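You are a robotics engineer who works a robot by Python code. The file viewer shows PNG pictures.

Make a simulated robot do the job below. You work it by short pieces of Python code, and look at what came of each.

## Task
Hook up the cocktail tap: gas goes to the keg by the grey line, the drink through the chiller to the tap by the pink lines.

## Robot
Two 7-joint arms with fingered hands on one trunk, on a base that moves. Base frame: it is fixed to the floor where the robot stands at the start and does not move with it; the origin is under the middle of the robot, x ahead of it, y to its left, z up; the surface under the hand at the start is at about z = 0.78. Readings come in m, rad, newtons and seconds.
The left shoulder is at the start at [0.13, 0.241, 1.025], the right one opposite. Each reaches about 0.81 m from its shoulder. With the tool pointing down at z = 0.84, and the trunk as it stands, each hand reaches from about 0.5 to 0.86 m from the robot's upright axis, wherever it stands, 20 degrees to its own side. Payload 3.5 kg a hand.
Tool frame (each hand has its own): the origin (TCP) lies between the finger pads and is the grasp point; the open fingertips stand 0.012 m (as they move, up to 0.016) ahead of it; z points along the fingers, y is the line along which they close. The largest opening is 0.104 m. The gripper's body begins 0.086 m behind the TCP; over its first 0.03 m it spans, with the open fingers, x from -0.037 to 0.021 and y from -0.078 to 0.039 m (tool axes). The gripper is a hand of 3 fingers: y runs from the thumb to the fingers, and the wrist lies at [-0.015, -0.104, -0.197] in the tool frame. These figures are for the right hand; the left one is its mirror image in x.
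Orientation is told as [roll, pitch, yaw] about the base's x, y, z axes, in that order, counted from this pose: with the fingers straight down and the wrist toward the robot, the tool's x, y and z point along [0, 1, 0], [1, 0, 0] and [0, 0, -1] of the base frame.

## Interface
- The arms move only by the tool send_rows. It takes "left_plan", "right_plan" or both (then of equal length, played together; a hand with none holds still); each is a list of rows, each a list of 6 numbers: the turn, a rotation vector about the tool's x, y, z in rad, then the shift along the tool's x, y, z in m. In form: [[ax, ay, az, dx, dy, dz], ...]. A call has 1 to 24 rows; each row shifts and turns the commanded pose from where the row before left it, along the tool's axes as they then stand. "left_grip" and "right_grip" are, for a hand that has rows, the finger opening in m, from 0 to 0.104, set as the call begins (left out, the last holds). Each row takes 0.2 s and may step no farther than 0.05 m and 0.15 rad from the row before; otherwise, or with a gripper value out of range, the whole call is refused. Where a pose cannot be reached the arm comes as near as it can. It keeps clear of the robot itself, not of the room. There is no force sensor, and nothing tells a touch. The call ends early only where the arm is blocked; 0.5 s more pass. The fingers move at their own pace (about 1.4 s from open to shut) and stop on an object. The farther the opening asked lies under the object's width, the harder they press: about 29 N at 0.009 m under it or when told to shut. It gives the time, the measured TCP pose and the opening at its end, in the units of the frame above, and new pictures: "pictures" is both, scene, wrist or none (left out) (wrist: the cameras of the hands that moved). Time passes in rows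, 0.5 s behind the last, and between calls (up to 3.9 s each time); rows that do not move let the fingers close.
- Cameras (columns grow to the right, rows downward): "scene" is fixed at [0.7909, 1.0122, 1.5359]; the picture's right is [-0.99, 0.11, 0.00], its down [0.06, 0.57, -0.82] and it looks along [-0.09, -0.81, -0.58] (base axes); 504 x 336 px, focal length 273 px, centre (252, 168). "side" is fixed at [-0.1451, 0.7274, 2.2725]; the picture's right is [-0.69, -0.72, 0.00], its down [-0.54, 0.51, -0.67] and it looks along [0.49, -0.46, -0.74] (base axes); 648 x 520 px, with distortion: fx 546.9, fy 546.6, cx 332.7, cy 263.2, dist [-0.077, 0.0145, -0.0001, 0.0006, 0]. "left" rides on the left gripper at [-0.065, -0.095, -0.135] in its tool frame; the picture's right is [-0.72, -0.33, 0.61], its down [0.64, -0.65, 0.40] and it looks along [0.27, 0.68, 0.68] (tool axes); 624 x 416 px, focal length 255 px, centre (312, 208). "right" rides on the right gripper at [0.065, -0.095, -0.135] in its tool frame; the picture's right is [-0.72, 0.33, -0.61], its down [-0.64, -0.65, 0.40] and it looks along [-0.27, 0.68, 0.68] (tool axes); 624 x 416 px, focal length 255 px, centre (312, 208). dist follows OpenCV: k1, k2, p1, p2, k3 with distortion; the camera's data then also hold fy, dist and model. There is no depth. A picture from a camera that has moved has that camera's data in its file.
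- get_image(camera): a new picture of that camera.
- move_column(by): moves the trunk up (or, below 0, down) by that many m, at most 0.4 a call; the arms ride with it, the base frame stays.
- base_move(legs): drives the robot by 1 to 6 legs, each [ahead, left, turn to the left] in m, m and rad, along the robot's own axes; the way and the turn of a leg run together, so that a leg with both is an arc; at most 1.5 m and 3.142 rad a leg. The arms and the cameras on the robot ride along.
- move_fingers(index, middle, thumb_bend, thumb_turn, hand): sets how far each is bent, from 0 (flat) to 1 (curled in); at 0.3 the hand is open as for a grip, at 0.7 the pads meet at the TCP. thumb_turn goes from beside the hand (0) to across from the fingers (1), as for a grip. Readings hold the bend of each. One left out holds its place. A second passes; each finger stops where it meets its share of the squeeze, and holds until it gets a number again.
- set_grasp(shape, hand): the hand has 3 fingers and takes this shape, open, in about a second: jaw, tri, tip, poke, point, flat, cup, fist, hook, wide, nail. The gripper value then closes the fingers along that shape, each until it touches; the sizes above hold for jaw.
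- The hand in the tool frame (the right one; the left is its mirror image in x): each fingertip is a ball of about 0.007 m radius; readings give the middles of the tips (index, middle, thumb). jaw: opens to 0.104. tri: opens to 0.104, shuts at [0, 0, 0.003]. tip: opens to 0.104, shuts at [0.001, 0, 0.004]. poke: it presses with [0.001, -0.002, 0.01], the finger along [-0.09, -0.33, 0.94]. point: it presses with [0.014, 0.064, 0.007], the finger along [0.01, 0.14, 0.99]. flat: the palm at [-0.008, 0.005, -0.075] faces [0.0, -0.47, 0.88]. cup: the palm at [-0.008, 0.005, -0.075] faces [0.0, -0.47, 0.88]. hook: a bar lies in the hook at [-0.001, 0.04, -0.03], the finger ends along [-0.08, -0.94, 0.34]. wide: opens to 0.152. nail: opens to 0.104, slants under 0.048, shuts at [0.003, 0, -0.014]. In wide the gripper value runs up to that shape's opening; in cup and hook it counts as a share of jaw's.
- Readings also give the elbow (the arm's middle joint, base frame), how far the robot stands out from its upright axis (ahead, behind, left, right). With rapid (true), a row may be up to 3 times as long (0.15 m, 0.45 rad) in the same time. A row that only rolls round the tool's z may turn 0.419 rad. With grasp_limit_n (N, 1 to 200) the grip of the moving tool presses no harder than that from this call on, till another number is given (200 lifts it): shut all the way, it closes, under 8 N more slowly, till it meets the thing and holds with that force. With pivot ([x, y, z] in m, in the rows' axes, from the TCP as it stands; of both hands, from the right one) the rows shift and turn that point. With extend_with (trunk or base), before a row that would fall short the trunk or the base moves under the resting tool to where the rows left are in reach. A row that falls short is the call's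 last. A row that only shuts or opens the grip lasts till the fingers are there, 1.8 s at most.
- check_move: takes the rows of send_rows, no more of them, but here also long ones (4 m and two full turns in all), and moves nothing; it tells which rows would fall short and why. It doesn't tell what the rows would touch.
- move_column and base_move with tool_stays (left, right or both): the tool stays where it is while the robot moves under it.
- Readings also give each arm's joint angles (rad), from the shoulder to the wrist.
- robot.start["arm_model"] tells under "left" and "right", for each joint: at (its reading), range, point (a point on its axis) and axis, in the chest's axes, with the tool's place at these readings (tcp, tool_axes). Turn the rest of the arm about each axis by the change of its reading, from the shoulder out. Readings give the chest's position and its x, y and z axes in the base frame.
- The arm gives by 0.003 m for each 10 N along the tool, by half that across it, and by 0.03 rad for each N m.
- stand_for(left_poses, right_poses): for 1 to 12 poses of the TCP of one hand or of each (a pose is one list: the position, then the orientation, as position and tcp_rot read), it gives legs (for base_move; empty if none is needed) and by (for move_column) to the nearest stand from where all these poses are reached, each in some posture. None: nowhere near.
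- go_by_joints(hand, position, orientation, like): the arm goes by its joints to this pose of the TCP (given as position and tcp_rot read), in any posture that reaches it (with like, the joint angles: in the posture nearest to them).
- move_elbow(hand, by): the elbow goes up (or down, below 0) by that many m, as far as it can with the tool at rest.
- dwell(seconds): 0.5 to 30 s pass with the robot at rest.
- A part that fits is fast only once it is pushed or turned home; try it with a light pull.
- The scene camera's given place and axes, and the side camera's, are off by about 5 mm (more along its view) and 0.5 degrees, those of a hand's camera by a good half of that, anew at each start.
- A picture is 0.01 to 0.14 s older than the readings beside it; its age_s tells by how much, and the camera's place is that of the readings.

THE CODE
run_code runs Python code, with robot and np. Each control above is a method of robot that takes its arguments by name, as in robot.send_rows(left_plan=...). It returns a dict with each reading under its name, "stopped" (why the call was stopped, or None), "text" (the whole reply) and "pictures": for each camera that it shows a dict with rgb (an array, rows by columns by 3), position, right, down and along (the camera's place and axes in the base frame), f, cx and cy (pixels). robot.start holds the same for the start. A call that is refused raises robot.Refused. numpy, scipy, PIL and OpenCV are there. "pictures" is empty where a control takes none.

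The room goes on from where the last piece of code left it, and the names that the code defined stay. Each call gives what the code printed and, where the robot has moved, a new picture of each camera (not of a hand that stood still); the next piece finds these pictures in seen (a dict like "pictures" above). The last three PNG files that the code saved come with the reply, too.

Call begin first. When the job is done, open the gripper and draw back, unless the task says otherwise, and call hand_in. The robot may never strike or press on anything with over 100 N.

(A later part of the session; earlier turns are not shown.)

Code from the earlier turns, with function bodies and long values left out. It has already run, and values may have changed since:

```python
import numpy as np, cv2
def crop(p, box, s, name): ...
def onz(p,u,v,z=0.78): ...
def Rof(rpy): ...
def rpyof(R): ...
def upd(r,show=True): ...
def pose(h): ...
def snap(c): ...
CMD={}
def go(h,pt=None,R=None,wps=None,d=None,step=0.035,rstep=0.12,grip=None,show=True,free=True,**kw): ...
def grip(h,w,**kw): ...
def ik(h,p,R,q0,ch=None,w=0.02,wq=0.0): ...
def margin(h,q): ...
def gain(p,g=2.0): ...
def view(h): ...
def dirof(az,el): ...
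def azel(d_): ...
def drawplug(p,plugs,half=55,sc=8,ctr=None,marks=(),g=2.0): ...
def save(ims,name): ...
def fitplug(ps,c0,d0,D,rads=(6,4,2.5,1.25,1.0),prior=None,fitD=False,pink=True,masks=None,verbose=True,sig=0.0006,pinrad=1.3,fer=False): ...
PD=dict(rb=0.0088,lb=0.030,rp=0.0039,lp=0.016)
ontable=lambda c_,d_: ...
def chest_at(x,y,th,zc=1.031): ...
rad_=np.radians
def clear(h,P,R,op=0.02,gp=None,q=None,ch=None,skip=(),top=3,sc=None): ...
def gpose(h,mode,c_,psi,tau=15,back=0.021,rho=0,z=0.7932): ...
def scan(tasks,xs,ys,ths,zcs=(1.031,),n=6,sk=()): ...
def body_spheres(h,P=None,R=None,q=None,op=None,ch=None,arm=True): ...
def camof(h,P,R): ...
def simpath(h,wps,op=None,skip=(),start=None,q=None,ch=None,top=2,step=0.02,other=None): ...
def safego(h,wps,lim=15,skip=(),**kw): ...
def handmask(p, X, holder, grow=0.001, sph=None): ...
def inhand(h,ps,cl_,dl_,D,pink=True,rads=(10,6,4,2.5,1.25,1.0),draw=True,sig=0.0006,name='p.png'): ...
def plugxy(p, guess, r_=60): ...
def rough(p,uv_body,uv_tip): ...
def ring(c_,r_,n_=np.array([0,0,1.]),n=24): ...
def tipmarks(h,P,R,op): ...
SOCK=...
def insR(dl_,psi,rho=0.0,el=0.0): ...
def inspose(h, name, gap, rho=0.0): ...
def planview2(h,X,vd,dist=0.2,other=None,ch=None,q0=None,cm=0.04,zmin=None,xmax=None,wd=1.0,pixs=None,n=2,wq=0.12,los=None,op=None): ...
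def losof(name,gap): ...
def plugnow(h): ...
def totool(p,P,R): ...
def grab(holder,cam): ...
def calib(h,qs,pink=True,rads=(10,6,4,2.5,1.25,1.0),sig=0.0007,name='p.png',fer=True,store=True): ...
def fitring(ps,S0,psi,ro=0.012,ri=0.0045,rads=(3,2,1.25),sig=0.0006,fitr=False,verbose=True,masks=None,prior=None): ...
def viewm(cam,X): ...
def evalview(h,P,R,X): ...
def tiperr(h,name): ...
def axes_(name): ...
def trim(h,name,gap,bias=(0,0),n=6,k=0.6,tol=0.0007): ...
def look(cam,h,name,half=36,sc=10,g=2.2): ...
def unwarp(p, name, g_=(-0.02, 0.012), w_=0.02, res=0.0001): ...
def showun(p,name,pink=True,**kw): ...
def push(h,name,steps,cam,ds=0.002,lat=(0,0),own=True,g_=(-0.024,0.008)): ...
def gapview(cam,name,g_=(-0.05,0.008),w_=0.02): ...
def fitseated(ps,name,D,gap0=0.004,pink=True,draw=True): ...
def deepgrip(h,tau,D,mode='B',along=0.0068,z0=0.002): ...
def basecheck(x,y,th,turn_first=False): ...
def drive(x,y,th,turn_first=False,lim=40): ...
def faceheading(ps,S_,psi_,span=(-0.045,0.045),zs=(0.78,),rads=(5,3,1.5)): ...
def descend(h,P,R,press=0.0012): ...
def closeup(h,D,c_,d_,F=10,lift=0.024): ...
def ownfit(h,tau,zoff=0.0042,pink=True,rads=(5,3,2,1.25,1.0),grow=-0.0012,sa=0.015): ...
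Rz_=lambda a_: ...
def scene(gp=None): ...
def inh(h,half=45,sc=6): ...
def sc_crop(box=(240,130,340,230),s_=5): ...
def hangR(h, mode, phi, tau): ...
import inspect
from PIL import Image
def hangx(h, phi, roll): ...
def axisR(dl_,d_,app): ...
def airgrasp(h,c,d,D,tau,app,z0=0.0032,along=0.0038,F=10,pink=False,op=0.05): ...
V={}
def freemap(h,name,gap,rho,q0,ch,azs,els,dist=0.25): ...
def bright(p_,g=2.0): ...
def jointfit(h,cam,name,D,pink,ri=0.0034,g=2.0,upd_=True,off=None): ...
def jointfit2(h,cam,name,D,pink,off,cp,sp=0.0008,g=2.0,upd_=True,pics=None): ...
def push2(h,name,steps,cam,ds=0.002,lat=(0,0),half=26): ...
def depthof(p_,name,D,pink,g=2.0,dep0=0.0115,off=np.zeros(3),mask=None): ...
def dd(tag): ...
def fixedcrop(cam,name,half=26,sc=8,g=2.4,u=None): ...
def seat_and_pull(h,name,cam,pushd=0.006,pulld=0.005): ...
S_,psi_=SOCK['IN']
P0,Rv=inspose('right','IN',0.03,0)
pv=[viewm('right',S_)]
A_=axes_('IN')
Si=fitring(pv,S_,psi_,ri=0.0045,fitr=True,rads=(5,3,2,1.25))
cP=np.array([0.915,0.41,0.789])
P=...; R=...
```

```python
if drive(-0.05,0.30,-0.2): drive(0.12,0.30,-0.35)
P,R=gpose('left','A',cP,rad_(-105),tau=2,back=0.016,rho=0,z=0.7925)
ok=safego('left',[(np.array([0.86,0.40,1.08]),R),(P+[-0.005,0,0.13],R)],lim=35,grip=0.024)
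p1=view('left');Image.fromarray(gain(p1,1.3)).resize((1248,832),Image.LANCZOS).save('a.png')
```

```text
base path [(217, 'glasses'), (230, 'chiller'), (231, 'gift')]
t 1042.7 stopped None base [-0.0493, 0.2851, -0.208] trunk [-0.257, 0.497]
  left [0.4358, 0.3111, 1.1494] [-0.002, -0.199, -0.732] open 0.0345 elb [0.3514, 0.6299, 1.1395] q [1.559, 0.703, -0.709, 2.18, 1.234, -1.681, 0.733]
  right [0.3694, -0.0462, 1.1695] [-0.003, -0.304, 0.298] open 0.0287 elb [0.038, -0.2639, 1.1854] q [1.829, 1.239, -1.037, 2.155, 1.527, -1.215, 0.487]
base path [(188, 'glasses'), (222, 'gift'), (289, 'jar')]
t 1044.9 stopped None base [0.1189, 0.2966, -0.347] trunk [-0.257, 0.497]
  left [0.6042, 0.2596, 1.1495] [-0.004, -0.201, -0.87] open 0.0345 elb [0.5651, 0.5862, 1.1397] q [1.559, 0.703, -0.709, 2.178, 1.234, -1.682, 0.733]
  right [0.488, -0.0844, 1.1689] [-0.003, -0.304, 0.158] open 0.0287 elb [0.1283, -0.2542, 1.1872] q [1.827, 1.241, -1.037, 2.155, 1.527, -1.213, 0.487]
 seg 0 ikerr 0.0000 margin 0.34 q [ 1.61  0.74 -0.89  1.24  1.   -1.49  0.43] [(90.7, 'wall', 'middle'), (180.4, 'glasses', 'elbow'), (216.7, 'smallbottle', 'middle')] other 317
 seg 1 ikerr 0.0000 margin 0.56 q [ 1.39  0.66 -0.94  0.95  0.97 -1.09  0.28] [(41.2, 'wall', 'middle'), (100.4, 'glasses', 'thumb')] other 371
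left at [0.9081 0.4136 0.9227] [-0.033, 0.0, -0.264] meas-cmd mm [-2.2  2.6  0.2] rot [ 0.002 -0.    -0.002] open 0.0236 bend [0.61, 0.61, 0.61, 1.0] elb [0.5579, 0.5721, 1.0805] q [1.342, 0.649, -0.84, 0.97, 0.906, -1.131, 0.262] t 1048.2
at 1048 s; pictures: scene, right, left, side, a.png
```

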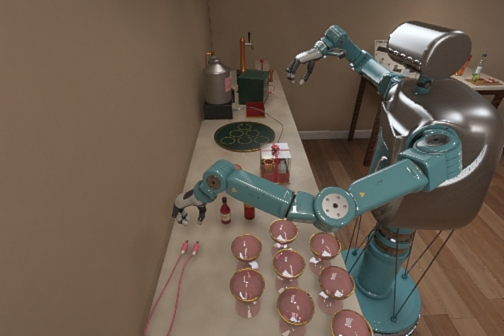

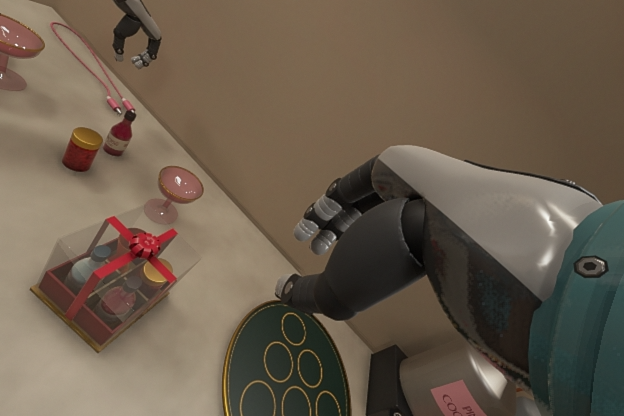

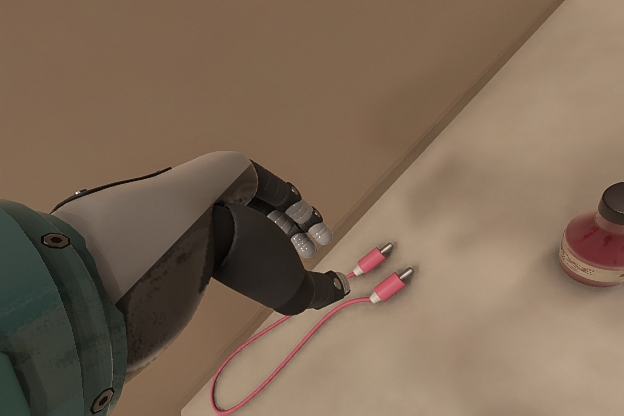

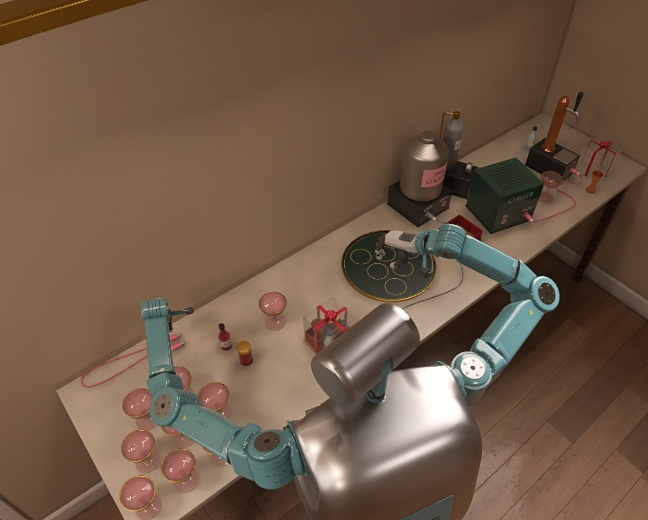

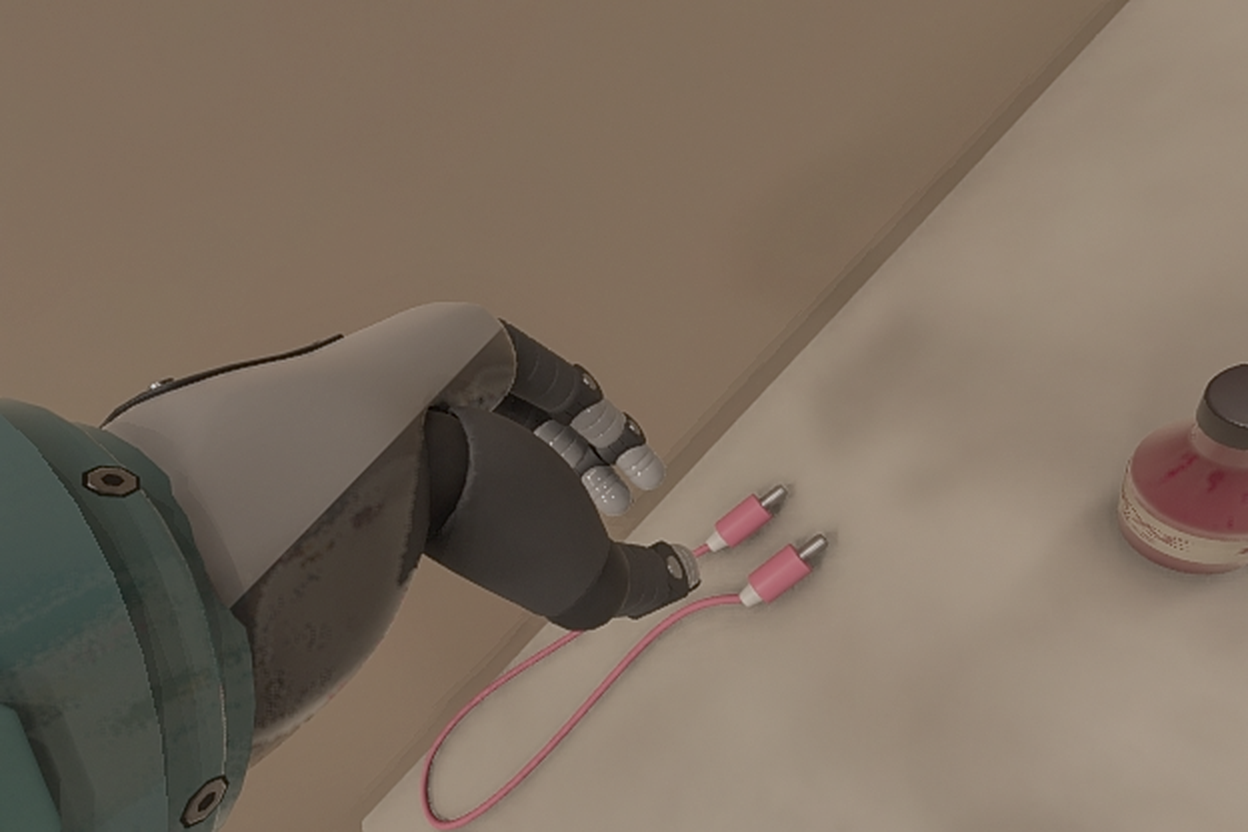

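```python
ok=safego('left',[(P+[-0.015,0,0.07],R)],lim=30);p2=view('left')
ca,da=rough(p1,(389.5,287),(411,270));cb,db=rough(p1,(371,260),(392,245))
ca,da,_=fitplug([p1,p2],ca,da,PD,prior=ontable,fer=True);cb,db,_=fitplug([p1,p2],cb,db,PD,prior=ontable,fer=True)
na=np.array([-da[1],da[0],0]);print('neighbour along, side',(cb-ca)@da,(cb-ca)@na)
save([drawplug(p_,[(ca,da,PD),(cb,db,PD)],half=55,sc=6,g=1.5) for p_ in(p1,p2)],'a.png')
```

```text
 seg 0 ikerr 0.0000 margin 0.91 q [ 1.23  0.64 -0.85  0.96  0.88 -1.01  0.29] [(46.1, 'wall', 'middle'), (71.1, 'table', 'middle'), (82.6, 'glasses', 'thumb')] other 371
left at [0.9003 0.4115 0.8627] [-0.033, -0.002, -0.264] meas-cmd mm [0.  0.5 0.2] rot [ 0.001 -0.002 -0.002] open 0.0236 bend [0.61, 0.61, 0.61, 1.0] elb [0.5476, 0.572, 1.0537] q [1.229, 0.641, -0.838, 0.967, 0.873, -1.018, 0.283] t 1049.2
plug c [0.9175 0.4109 0.7887] az/el deg [-102.1   -0.1] n [(40, 14), (46, 20)] med px 0.22  [[-0.0, -0.7, -0.5], [0.0, 0.7, -0.8]]
plug c [0.9539 0.4025 0.7887] az/el deg [-103.4   -0.1] n [(36, 10), (37, 15)] med px 0.16  [[0.3, 0.2, -0.4], [-0.2, -0.2, -0.7]]
neighbour along, side 0.0005641116395145753 0.03739674820741541
at 1049 s; pictures: scene, left, side, a.png
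```

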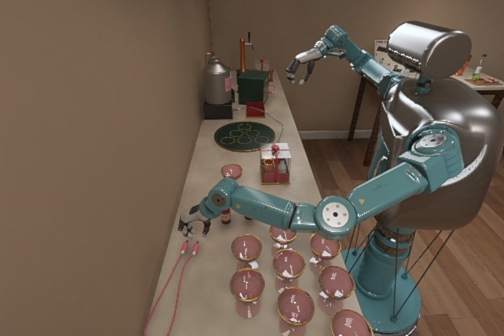

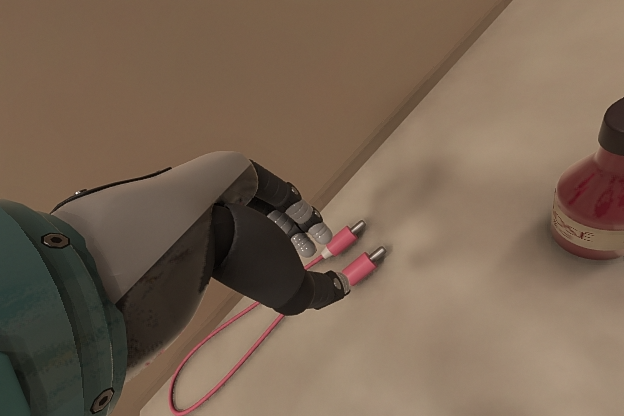

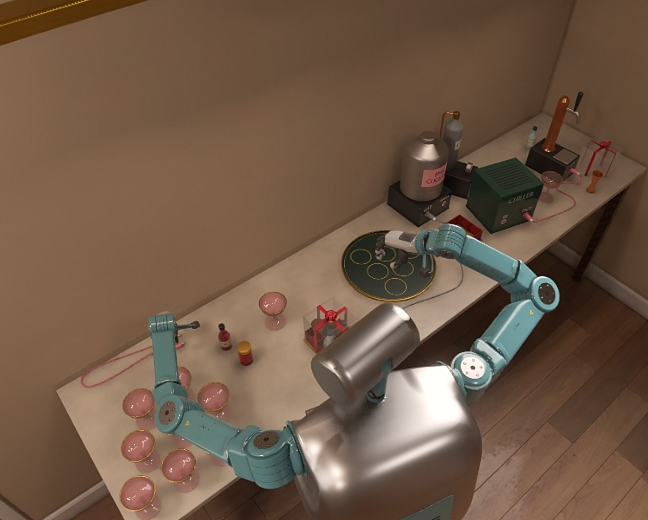

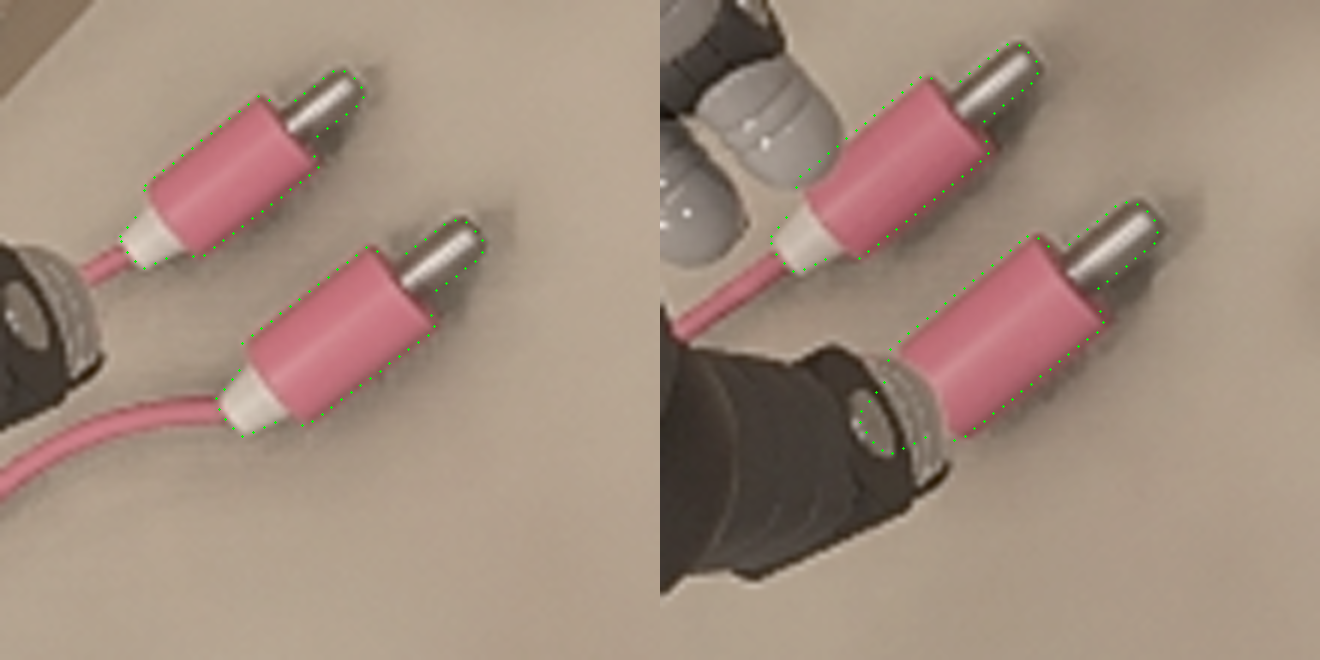

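```python
psiA=azel(da)[0]
P,R=gpose('left','A',ca,psiA,tau=0,back=0.0135,rho=0,z=0.7925);P=P-0.0012*R[:,1]
simpath('left',[(P+[0,0,0.02],R),(P,R)])
grip('left',0.022)
descend('left',P,R);closeup('left',PD,ca,da,F=10,lift=0.012)
```

```text
seg 0 ikerr 0.0001 margin 0.67 q [ 1.24  0.51 -0.87  0.7   0.82 -0.87  0.25] [(21.5, 'table', 'index'), (37.8, 'wall', 'middle')] other 371
 seg 1 ikerr 0.0001 margin 0.58 q [ 1.23  0.47 -0.87  0.62  0.83 -0.81  0.22] [(1.5, 'table', 'index'), (37.8, 'wall', 'middle')] other 371
left at [0.9006 0.4113 0.863 ] [-0.033, -0.002, -0.264] meas-cmd mm [0.3 0.2 0.4] rot [ 0.001 -0.002 -0.002] open 0.023 bend [0.61, 0.62, 0.62, 1.0] elb [0.5499, 0.5725, 1.0543] q [1.229, 0.639, -0.838, 0.965, 0.873, -1.018, 0.281] t 1049.6
  tips [[-0.0057, 0.0198, 0.0041], [0.0114, 0.0182, 0.004], [0.0004, -0.0197, 0.003]]
  at [ 1.8 -1.4  6.6] cmd z 0.7930
  at [ 0.2 -1.4  4.8] cmd z 0.7915
  at [ 0.5 -1.   6. ] cmd z 0.7900
expected [ 1.7 -0.1  9.1] [-1.     0.004 -0.002]
left at [0.9153 0.4084 0.7967] [0.001, -0.01, -0.214] meas-cmd mm [ 0.2 -2.7  6.7] rot [-0.001 -0.01  -0.003] open 0.0127 bend [0.65, 0.67, 0.65, 1.0] elb [0.5519, 0.5271, 1.038] q [1.22, 0.48, -0.853, 0.641, 0.806, -0.819, 0.225] t 1056.0
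  tips [[-0.0052, 0.0129, 0.0038], [0.0108, 0.0117, 0.0032], [0.0005, -0.0149, 0.0027]]
left at [0.9159 0.4102 0.8036] [-0.002, 0.002, -0.212] meas-cmd mm [ 0.8 -0.9  1.6] rot [-0.002  0.002 -0.001] open 0.0115 bend [0.65, 0.66, 0.66, 1.0] elb [0.5533, 0.53, 1.0412] q [1.227, 0.494, -0.85, 0.67, 0.808, -0.853, 0.232] t 1057.4
0.0115 [[-0.0057, 0.0145, 0.0046], [0.0111, 0.0133, 0.0034], [-0.0005, -0.0122, 0.0031]]
at 1057 s; pictures: scene, left, side, p.png
```

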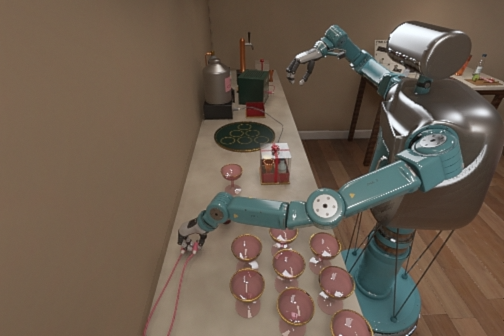

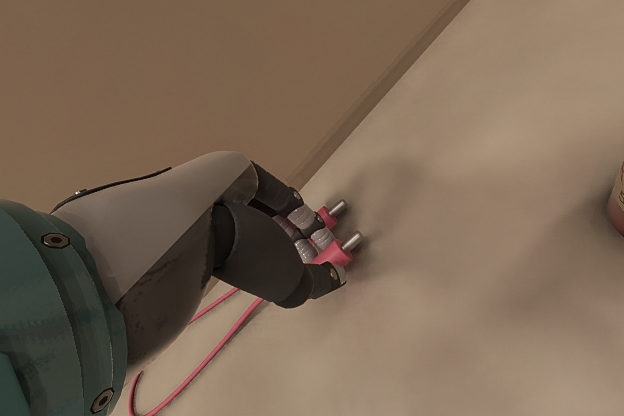

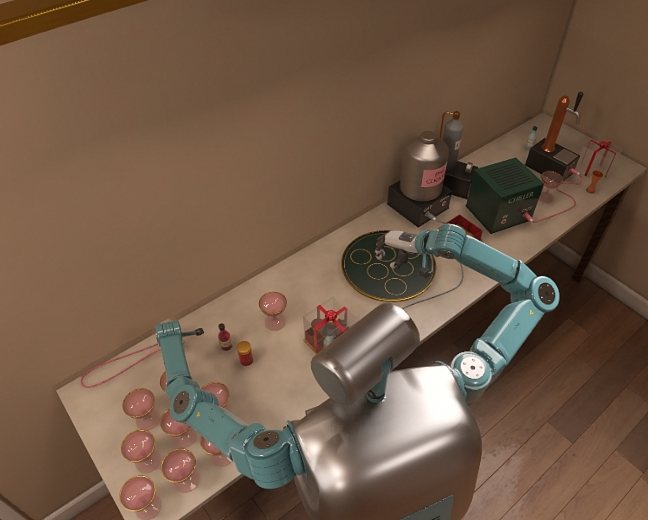

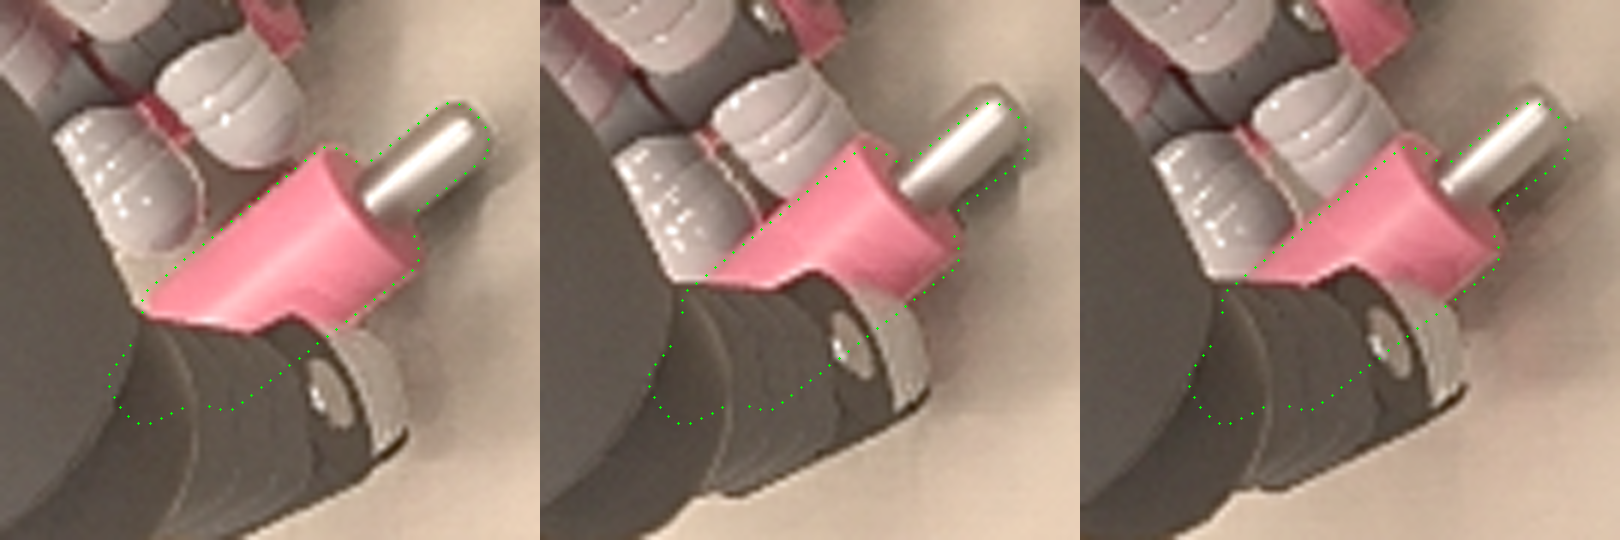

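```python
Pn=P-0.02*R[:,1]+0.015*da;Pn[2]=0.802
simpath('left',[(Pn,R)])
go('left',Pn,R,step=0.008,show=False);go('left',d=[0,0,-0.0055],show=False,free=False)
grip('left',0.026);upd(robot.dwell(seconds=0.5),False)
p3=view('left');c0,d0=plugnow('left');c0[2]=0.789
c3,d3,_=fitplug([p3],c0,d0,PD,prior=ontable,fer=False,masks=[handmask(p3,c0,'left',grow=0.0)])
save([drawplug(p3,[(c3,d3,PD)],half=55,sc=6,g=1.5)],'a.png');print(np.round(p3['R'].T@(c3-p3['P'])*1000,1),np.round(p3['R'].T@d3,3))
```

```text
seg 0 ikerr 0.0001 margin 0.77 q [ 1.15  0.57 -0.86  0.91  0.73 -0.92  0.4 ] [(11.0, 'table', 'index'), (47.9, 'glasses', 'flange'), (51.2, 'wall', 'middle')] other 371
left at [0.894 0.4   0.796] [0.0, 0.002, -0.212] meas-cmd mm [ 0.6  0.8 -0.6] rot [ 0.     0.001 -0.001] open 0.0227 bend [0.59, 0.6, 0.61, 1.0] elb [0.5429, 0.5553, 1.0287] q [1.155, 0.571, -0.906, 0.897, 0.761, -0.899, 0.408] t 1060.6
  tips [[-0.006, 0.0203, 0.004], [0.0115, 0.0203, 0.0035], [0.0006, -0.0212, 0.003]]
plug c [0.8923 0.4009 0.7888] az/el deg [-100.1    0.2] n [(46, 30)] med px 0.12  
[ 0.6 -0.7  7.4] [-0.999  0.036 -0.004]
at 1061 s; pictures: scene, left, side, a.png
```

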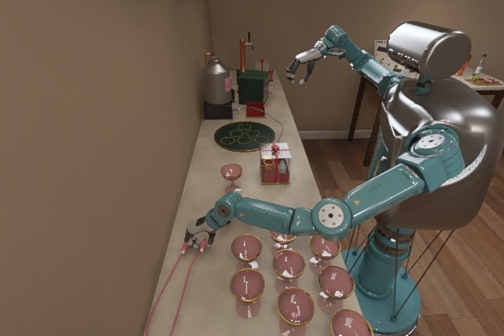

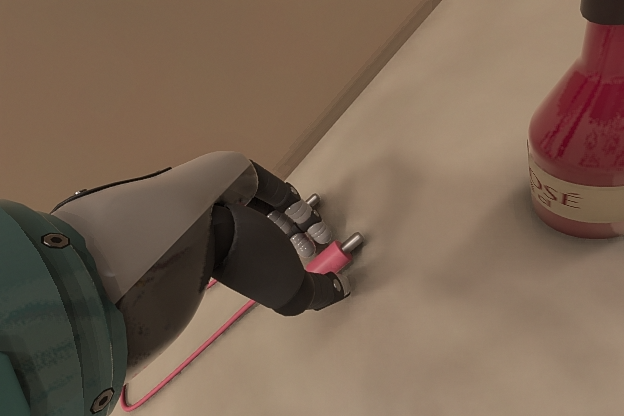

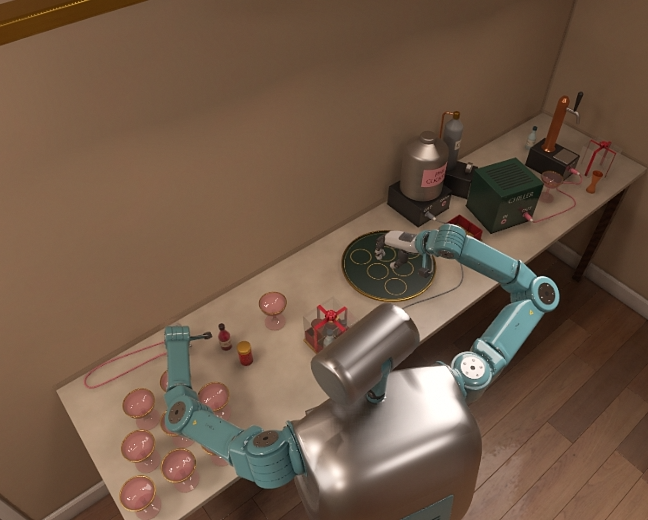

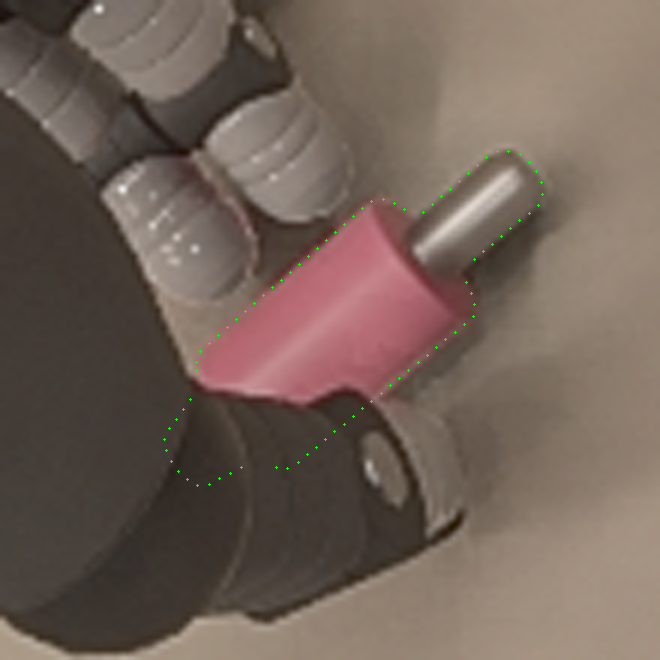

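```python
P,R=gpose('left','A',c3,azel(d3)[0],tau=0,back=0.0135,rho=0,z=0.7925);P=P-0.0007*R[:,1]
go('left',P+[0,0,0.002],R,show=False,free=False)
for k in range(3):
    e_=pose('left')[0]-P;go('left',d=np.r_[-0.4*e_[:2],-0.0015],show=False,free=False);print(np.round((pose('left')[0]-P)*1000,1),CMD['left'][0][2])
closeup('left',PD,c3,d3,F=10,lift=0.03)
save(ownfit('left',0,zoff=0.0035,pink=True),'a.png')
```

```text
[-0.7  0.9  0.3] 0.793
[-0.5  0.  -0.9] 0.7915000000000001
[-0.1  0.  -1.2] 0.7900000000000001
expected [1.1 0.5 2.5] [-1.    -0.006 -0.003]
left at [0.8904 0.3994 0.7917] [0.0, -0.001, -0.169] meas-cmd mm [-1.1  0.2  1.7] rot [-0.    -0.001  0.007] open 0.0104 bend [0.66, 0.65, 0.66, 1.0] elb [0.5434, 0.559, 1.0279] q [1.141, 0.569, -0.906, 0.915, 0.714, -0.906, 0.483] t 1064.9
  tips [[-0.0058, 0.0117, 0.0031], [0.0103, 0.0133, 0.0045], [0.0, -0.0157, 0.0038]]
left at [0.8908 0.3987 0.8198] [0.0, -0.003, -0.169] meas-cmd mm [-0.7 -0.5 -0.2] rot [-0.001 -0.003  0.007] open 0.008 bend [0.65, 0.66, 0.67, 1.0] elb [0.5417, 0.5627, 1.0331] q [1.161, 0.606, -0.892, 1.002, 0.714, -0.981, 0.503] t 1066.5
0.008 [[-0.0064, 0.0118, 0.0049], [0.0103, 0.0133, 0.0045], [0.0, -0.0157, 0.0038]]
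plug c [ 0.002  -0.0022  0.0036] az/el deg [-178.3   -0.1] n [(32, 26)] med px 0.14  
in hand c [ 2.  -2.2  3.6] d [-1.    -0.029 -0.002] tip [-29.   -3.1   3.6]
at 1067 s; pictures: scene, left, side, p.png, a.png
```

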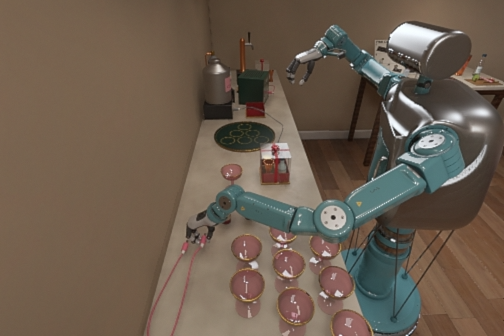

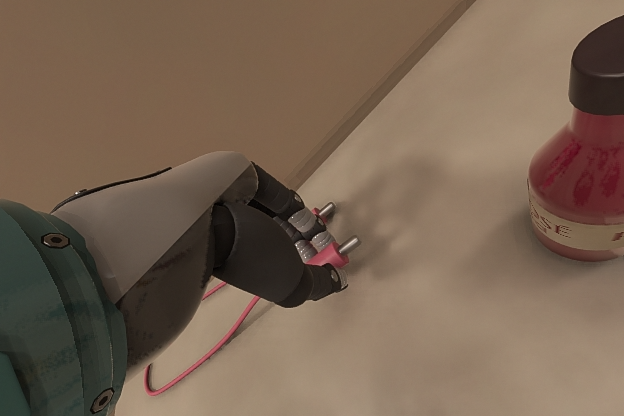

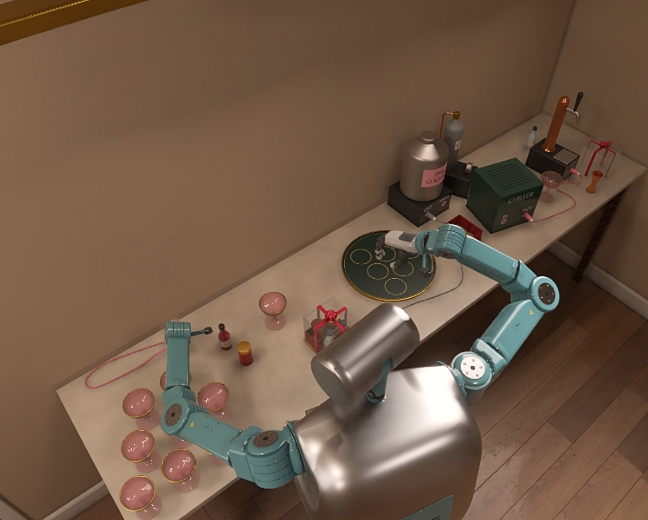

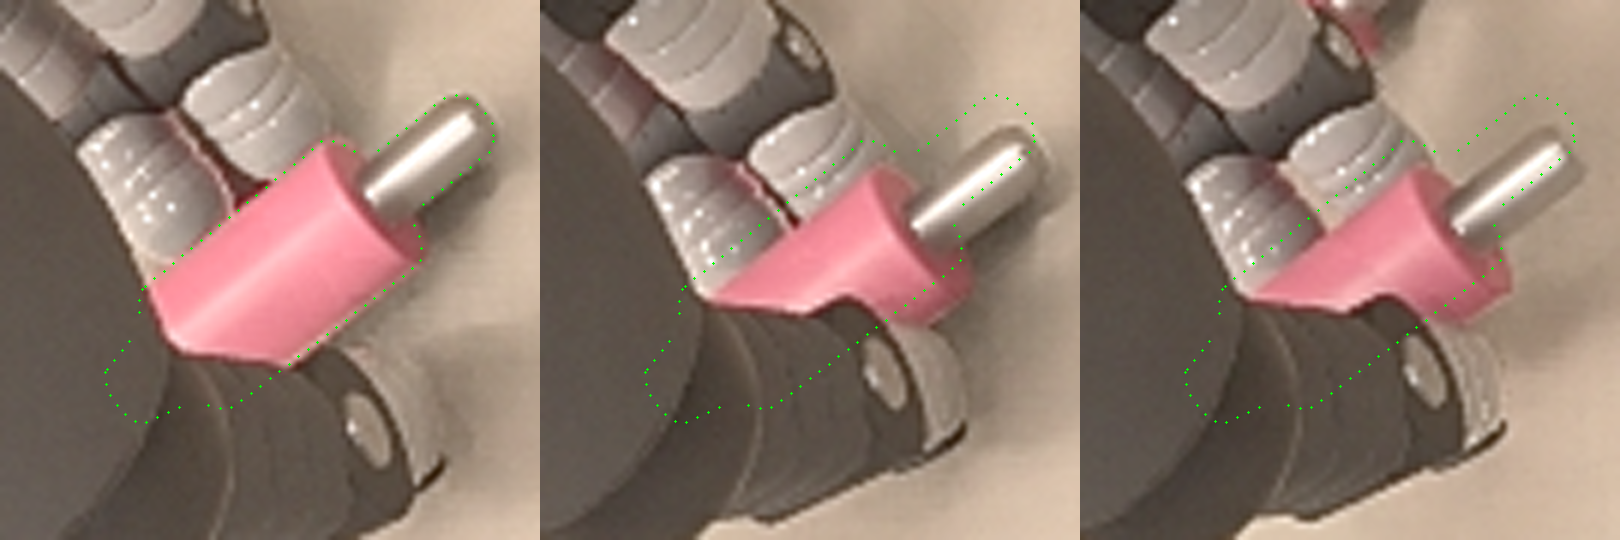

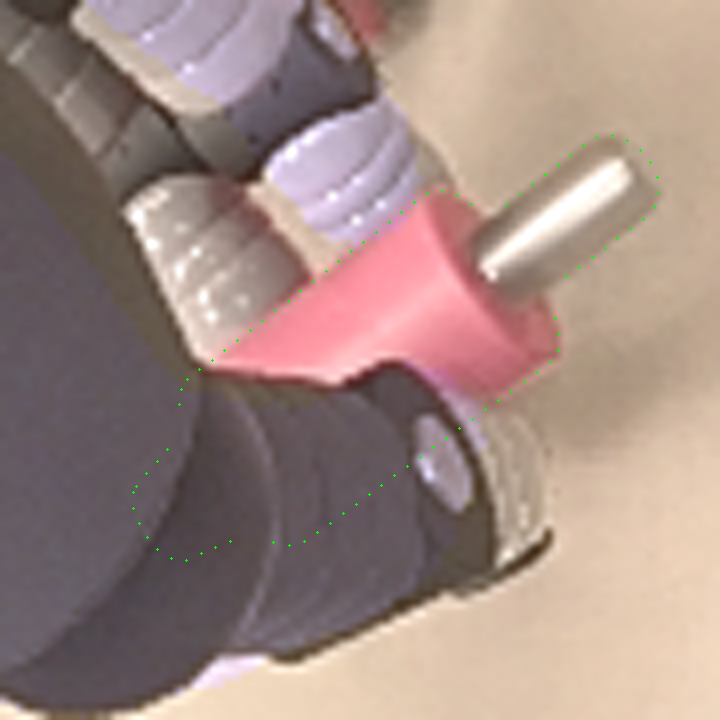

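```python
wl=[(np.array([0.895,0.41,0.93]),CMD['left'][1]),(np.array([0.90,0.43,1.08]),Rof([0,-0.6,-0.17])),(np.array([0.91,0.43,1.25]),hangx('left',-0.2,-0.5))]
ok=safego('left',wl,lim=30,step=0.025)
save([inh('left',half=60,sc=6)],'a.png');crop(snap('scene'),(110,100,310,330),4,'b.png')
```

```text
seg 0 ikerr 0.0000 margin 0.79 q [ 1.32  0.68 -0.86  1.12  0.8  -1.22  0.46] [(47.3, 'table', 'index'), (61.7, 'wall', 'middle'), (89.3, 'glasses', 'thumb')] other 371
 seg 1 ikerr 0.0001 margin 0.81 q [ 1.2   0.95 -0.72  1.67  0.47 -1.01  0.78] [(63.7, 'wall', 'middle'), (111.8, 'glasses', 'thumb')] other 371
 seg 2 ikerr 0.0001 margin 0.73 q [ 0.95  0.52 -0.26  1.64 -0.91 -0.68  1.74] [(44.1, 'glasses', 'elbow'), (83.4, 'wall', 'middle')] other 371
left at [0.9098 0.4316 1.2504] [-1.568, -1.072, 1.364] meas-cmd mm [-0.2  1.6  0.4] rot [ 0.001  0.001 -0.004] open 0.0098 bend [0.66, 0.66, 0.64, 1.0] elb [0.5204, 0.5699, 0.996] q [0.955, 0.552, -0.288, 1.644, -0.894, -0.702, 1.765] t 1071.2
at 1072 s; pictures: scene, left, side, a.png, b.png
```

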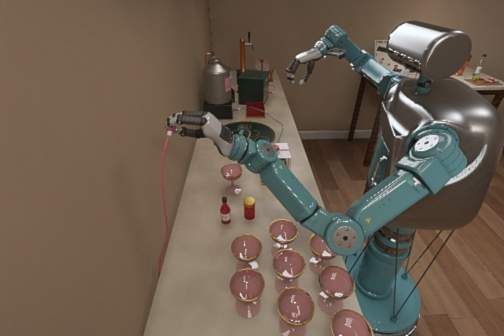

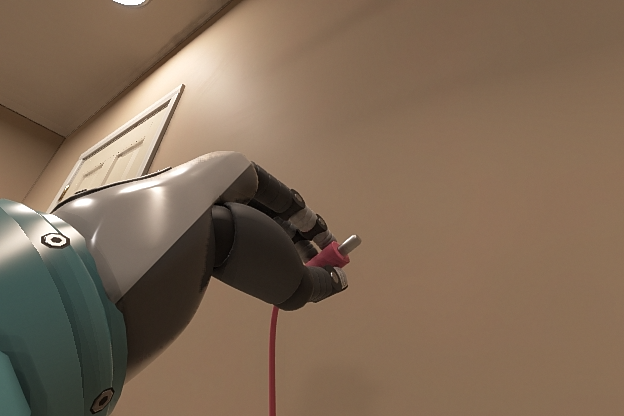

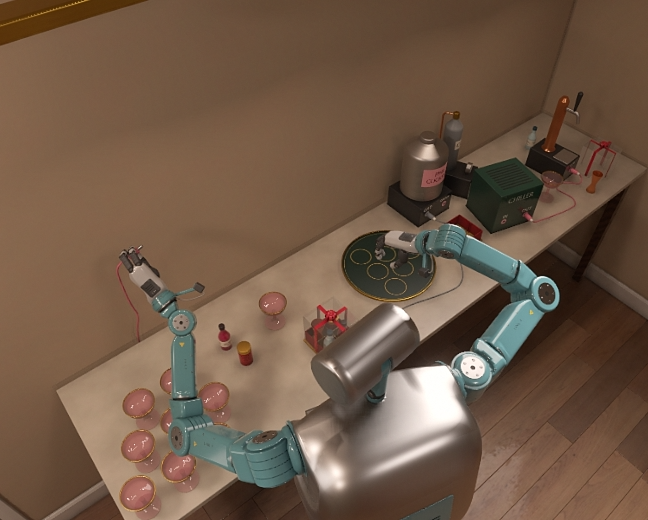

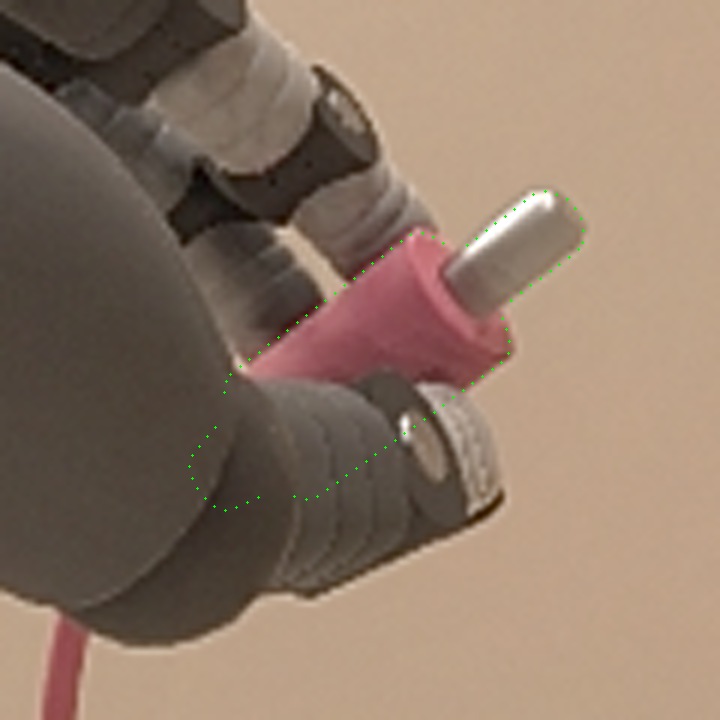

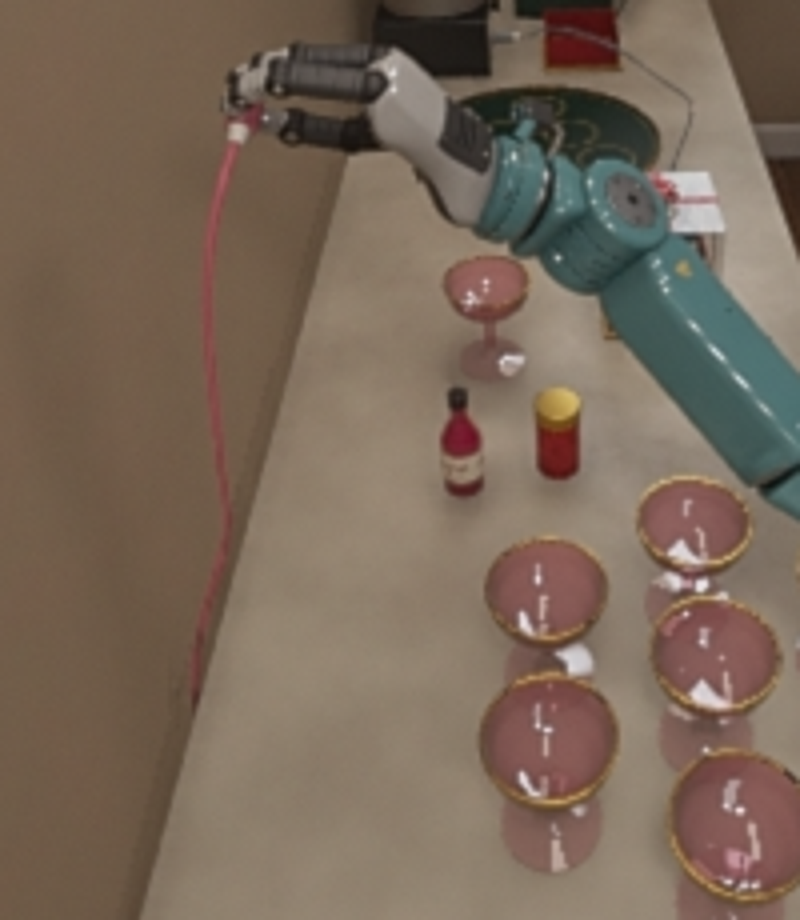

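```python
pC=snap('scene');pS=snap('side')
print('entry',onz(pC,158.5,276,0.78),onz(pS,139,341.5,0.78))
src=inspect.getsource(scene);print([l for l in src.split('\n') if 'wall' in l or 'table' in l])
def stretch(a):
    a=a.astype(float);lo,hi=np.percentile(a,[1,99]);return (255*((a-lo)/(hi-lo)).clip(0,1)).astype(np.uint8)
def gridcrop(p_,box,s):
    im=cv2.resize(stretch(p_['rgb'][box[1]:box[3],box[0]:box[2]]),None,fx=s,fy=s,interpolation=cv2.INTER_CUBIC);return im
save([gridcrop(p1,(400,20,520,140),5),gridcrop(p3,(330,10,450,130),5),gridcrop(pC,(120,210,240,330),5)],'a.png')
```

```text
entry [1.0209 0.4881 0.78  ] [1.0245 0.4941 0.78  ]
[]
at 1076 s; pictures: a.png
```

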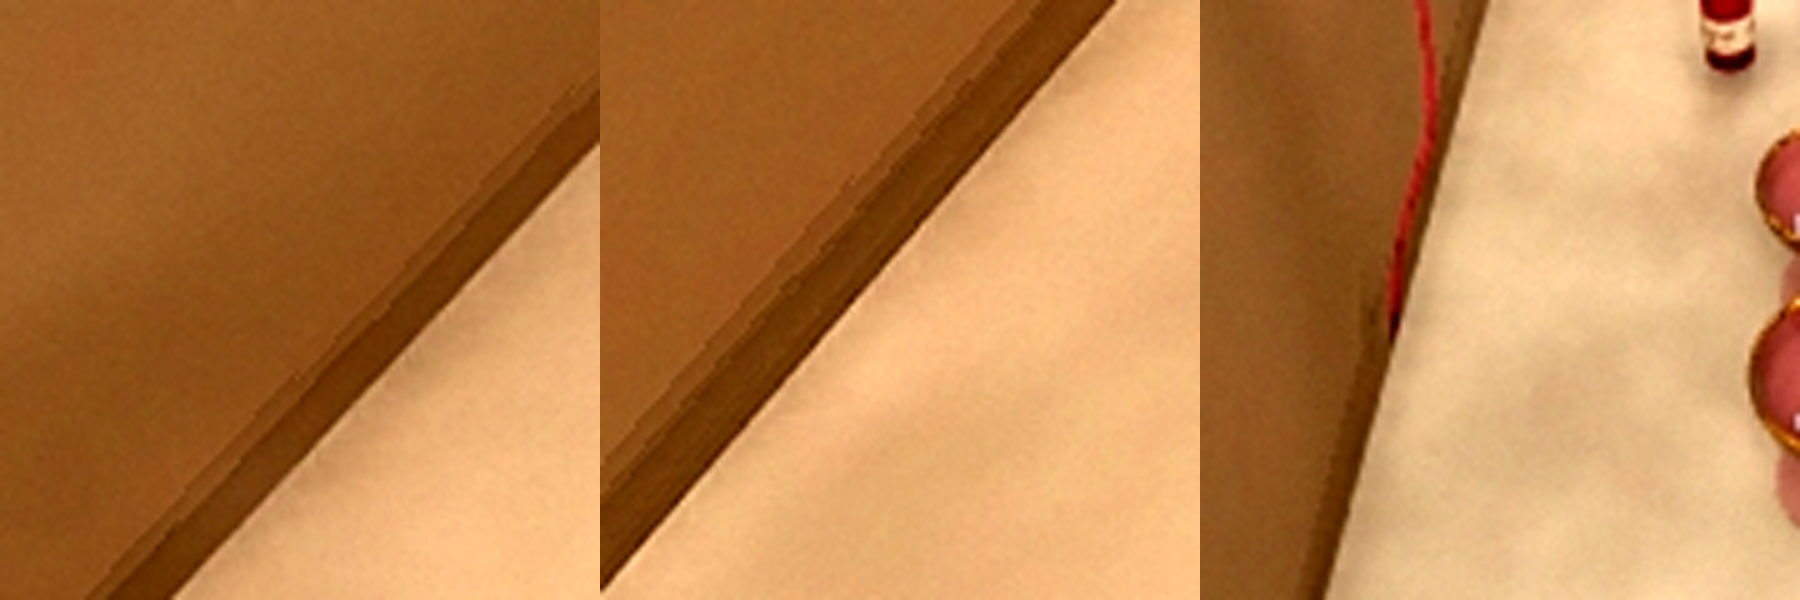

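```python
pL=view('left')
ok=safego('right',[(np.array([0.52,-0.08,1.30]),Rof([0,-1.35,0.2]))],lim=40)
pR=view('right')
Image.fromarray(gain(pL,1.2)[:208,:312]).resize((1248,832),Image.BICUBIC).save('a.png');Image.fromarray(gain(pR,1.2)).resize((1248,832),Image.BICUBIC).save('b.png');print(pL['position'],pR['position'])
```

```text
seg 0 ikerr 0.0006 margin 0.17 q [ 1.18  1.41 -0.64  2.33 -0.12 -0.35  1.76] [(256.3, 'gift', 'thumb'), (382.3, 'table', 'thumb')] other 371
right at [ 0.5186 -0.0807  1.3011] [0.008, -1.352, 0.195] meas-cmd mm [-1.4 -0.7  1.1] rot [ 0.002 -0.002  0.003] open 0.0287 bend [0.59, 0.59, 0.58, 1.0] elb [0.0719, -0.2523, 1.1505] q [1.237, 1.428, -0.705, 2.327, -0.169, -0.347, 1.822] t 1083.9
[0.7529 0.3587 1.1977] [ 0.3578 -0.0494  1.2376]
at 1084 s; pictures: scene, right, side, a.png, b.png
```

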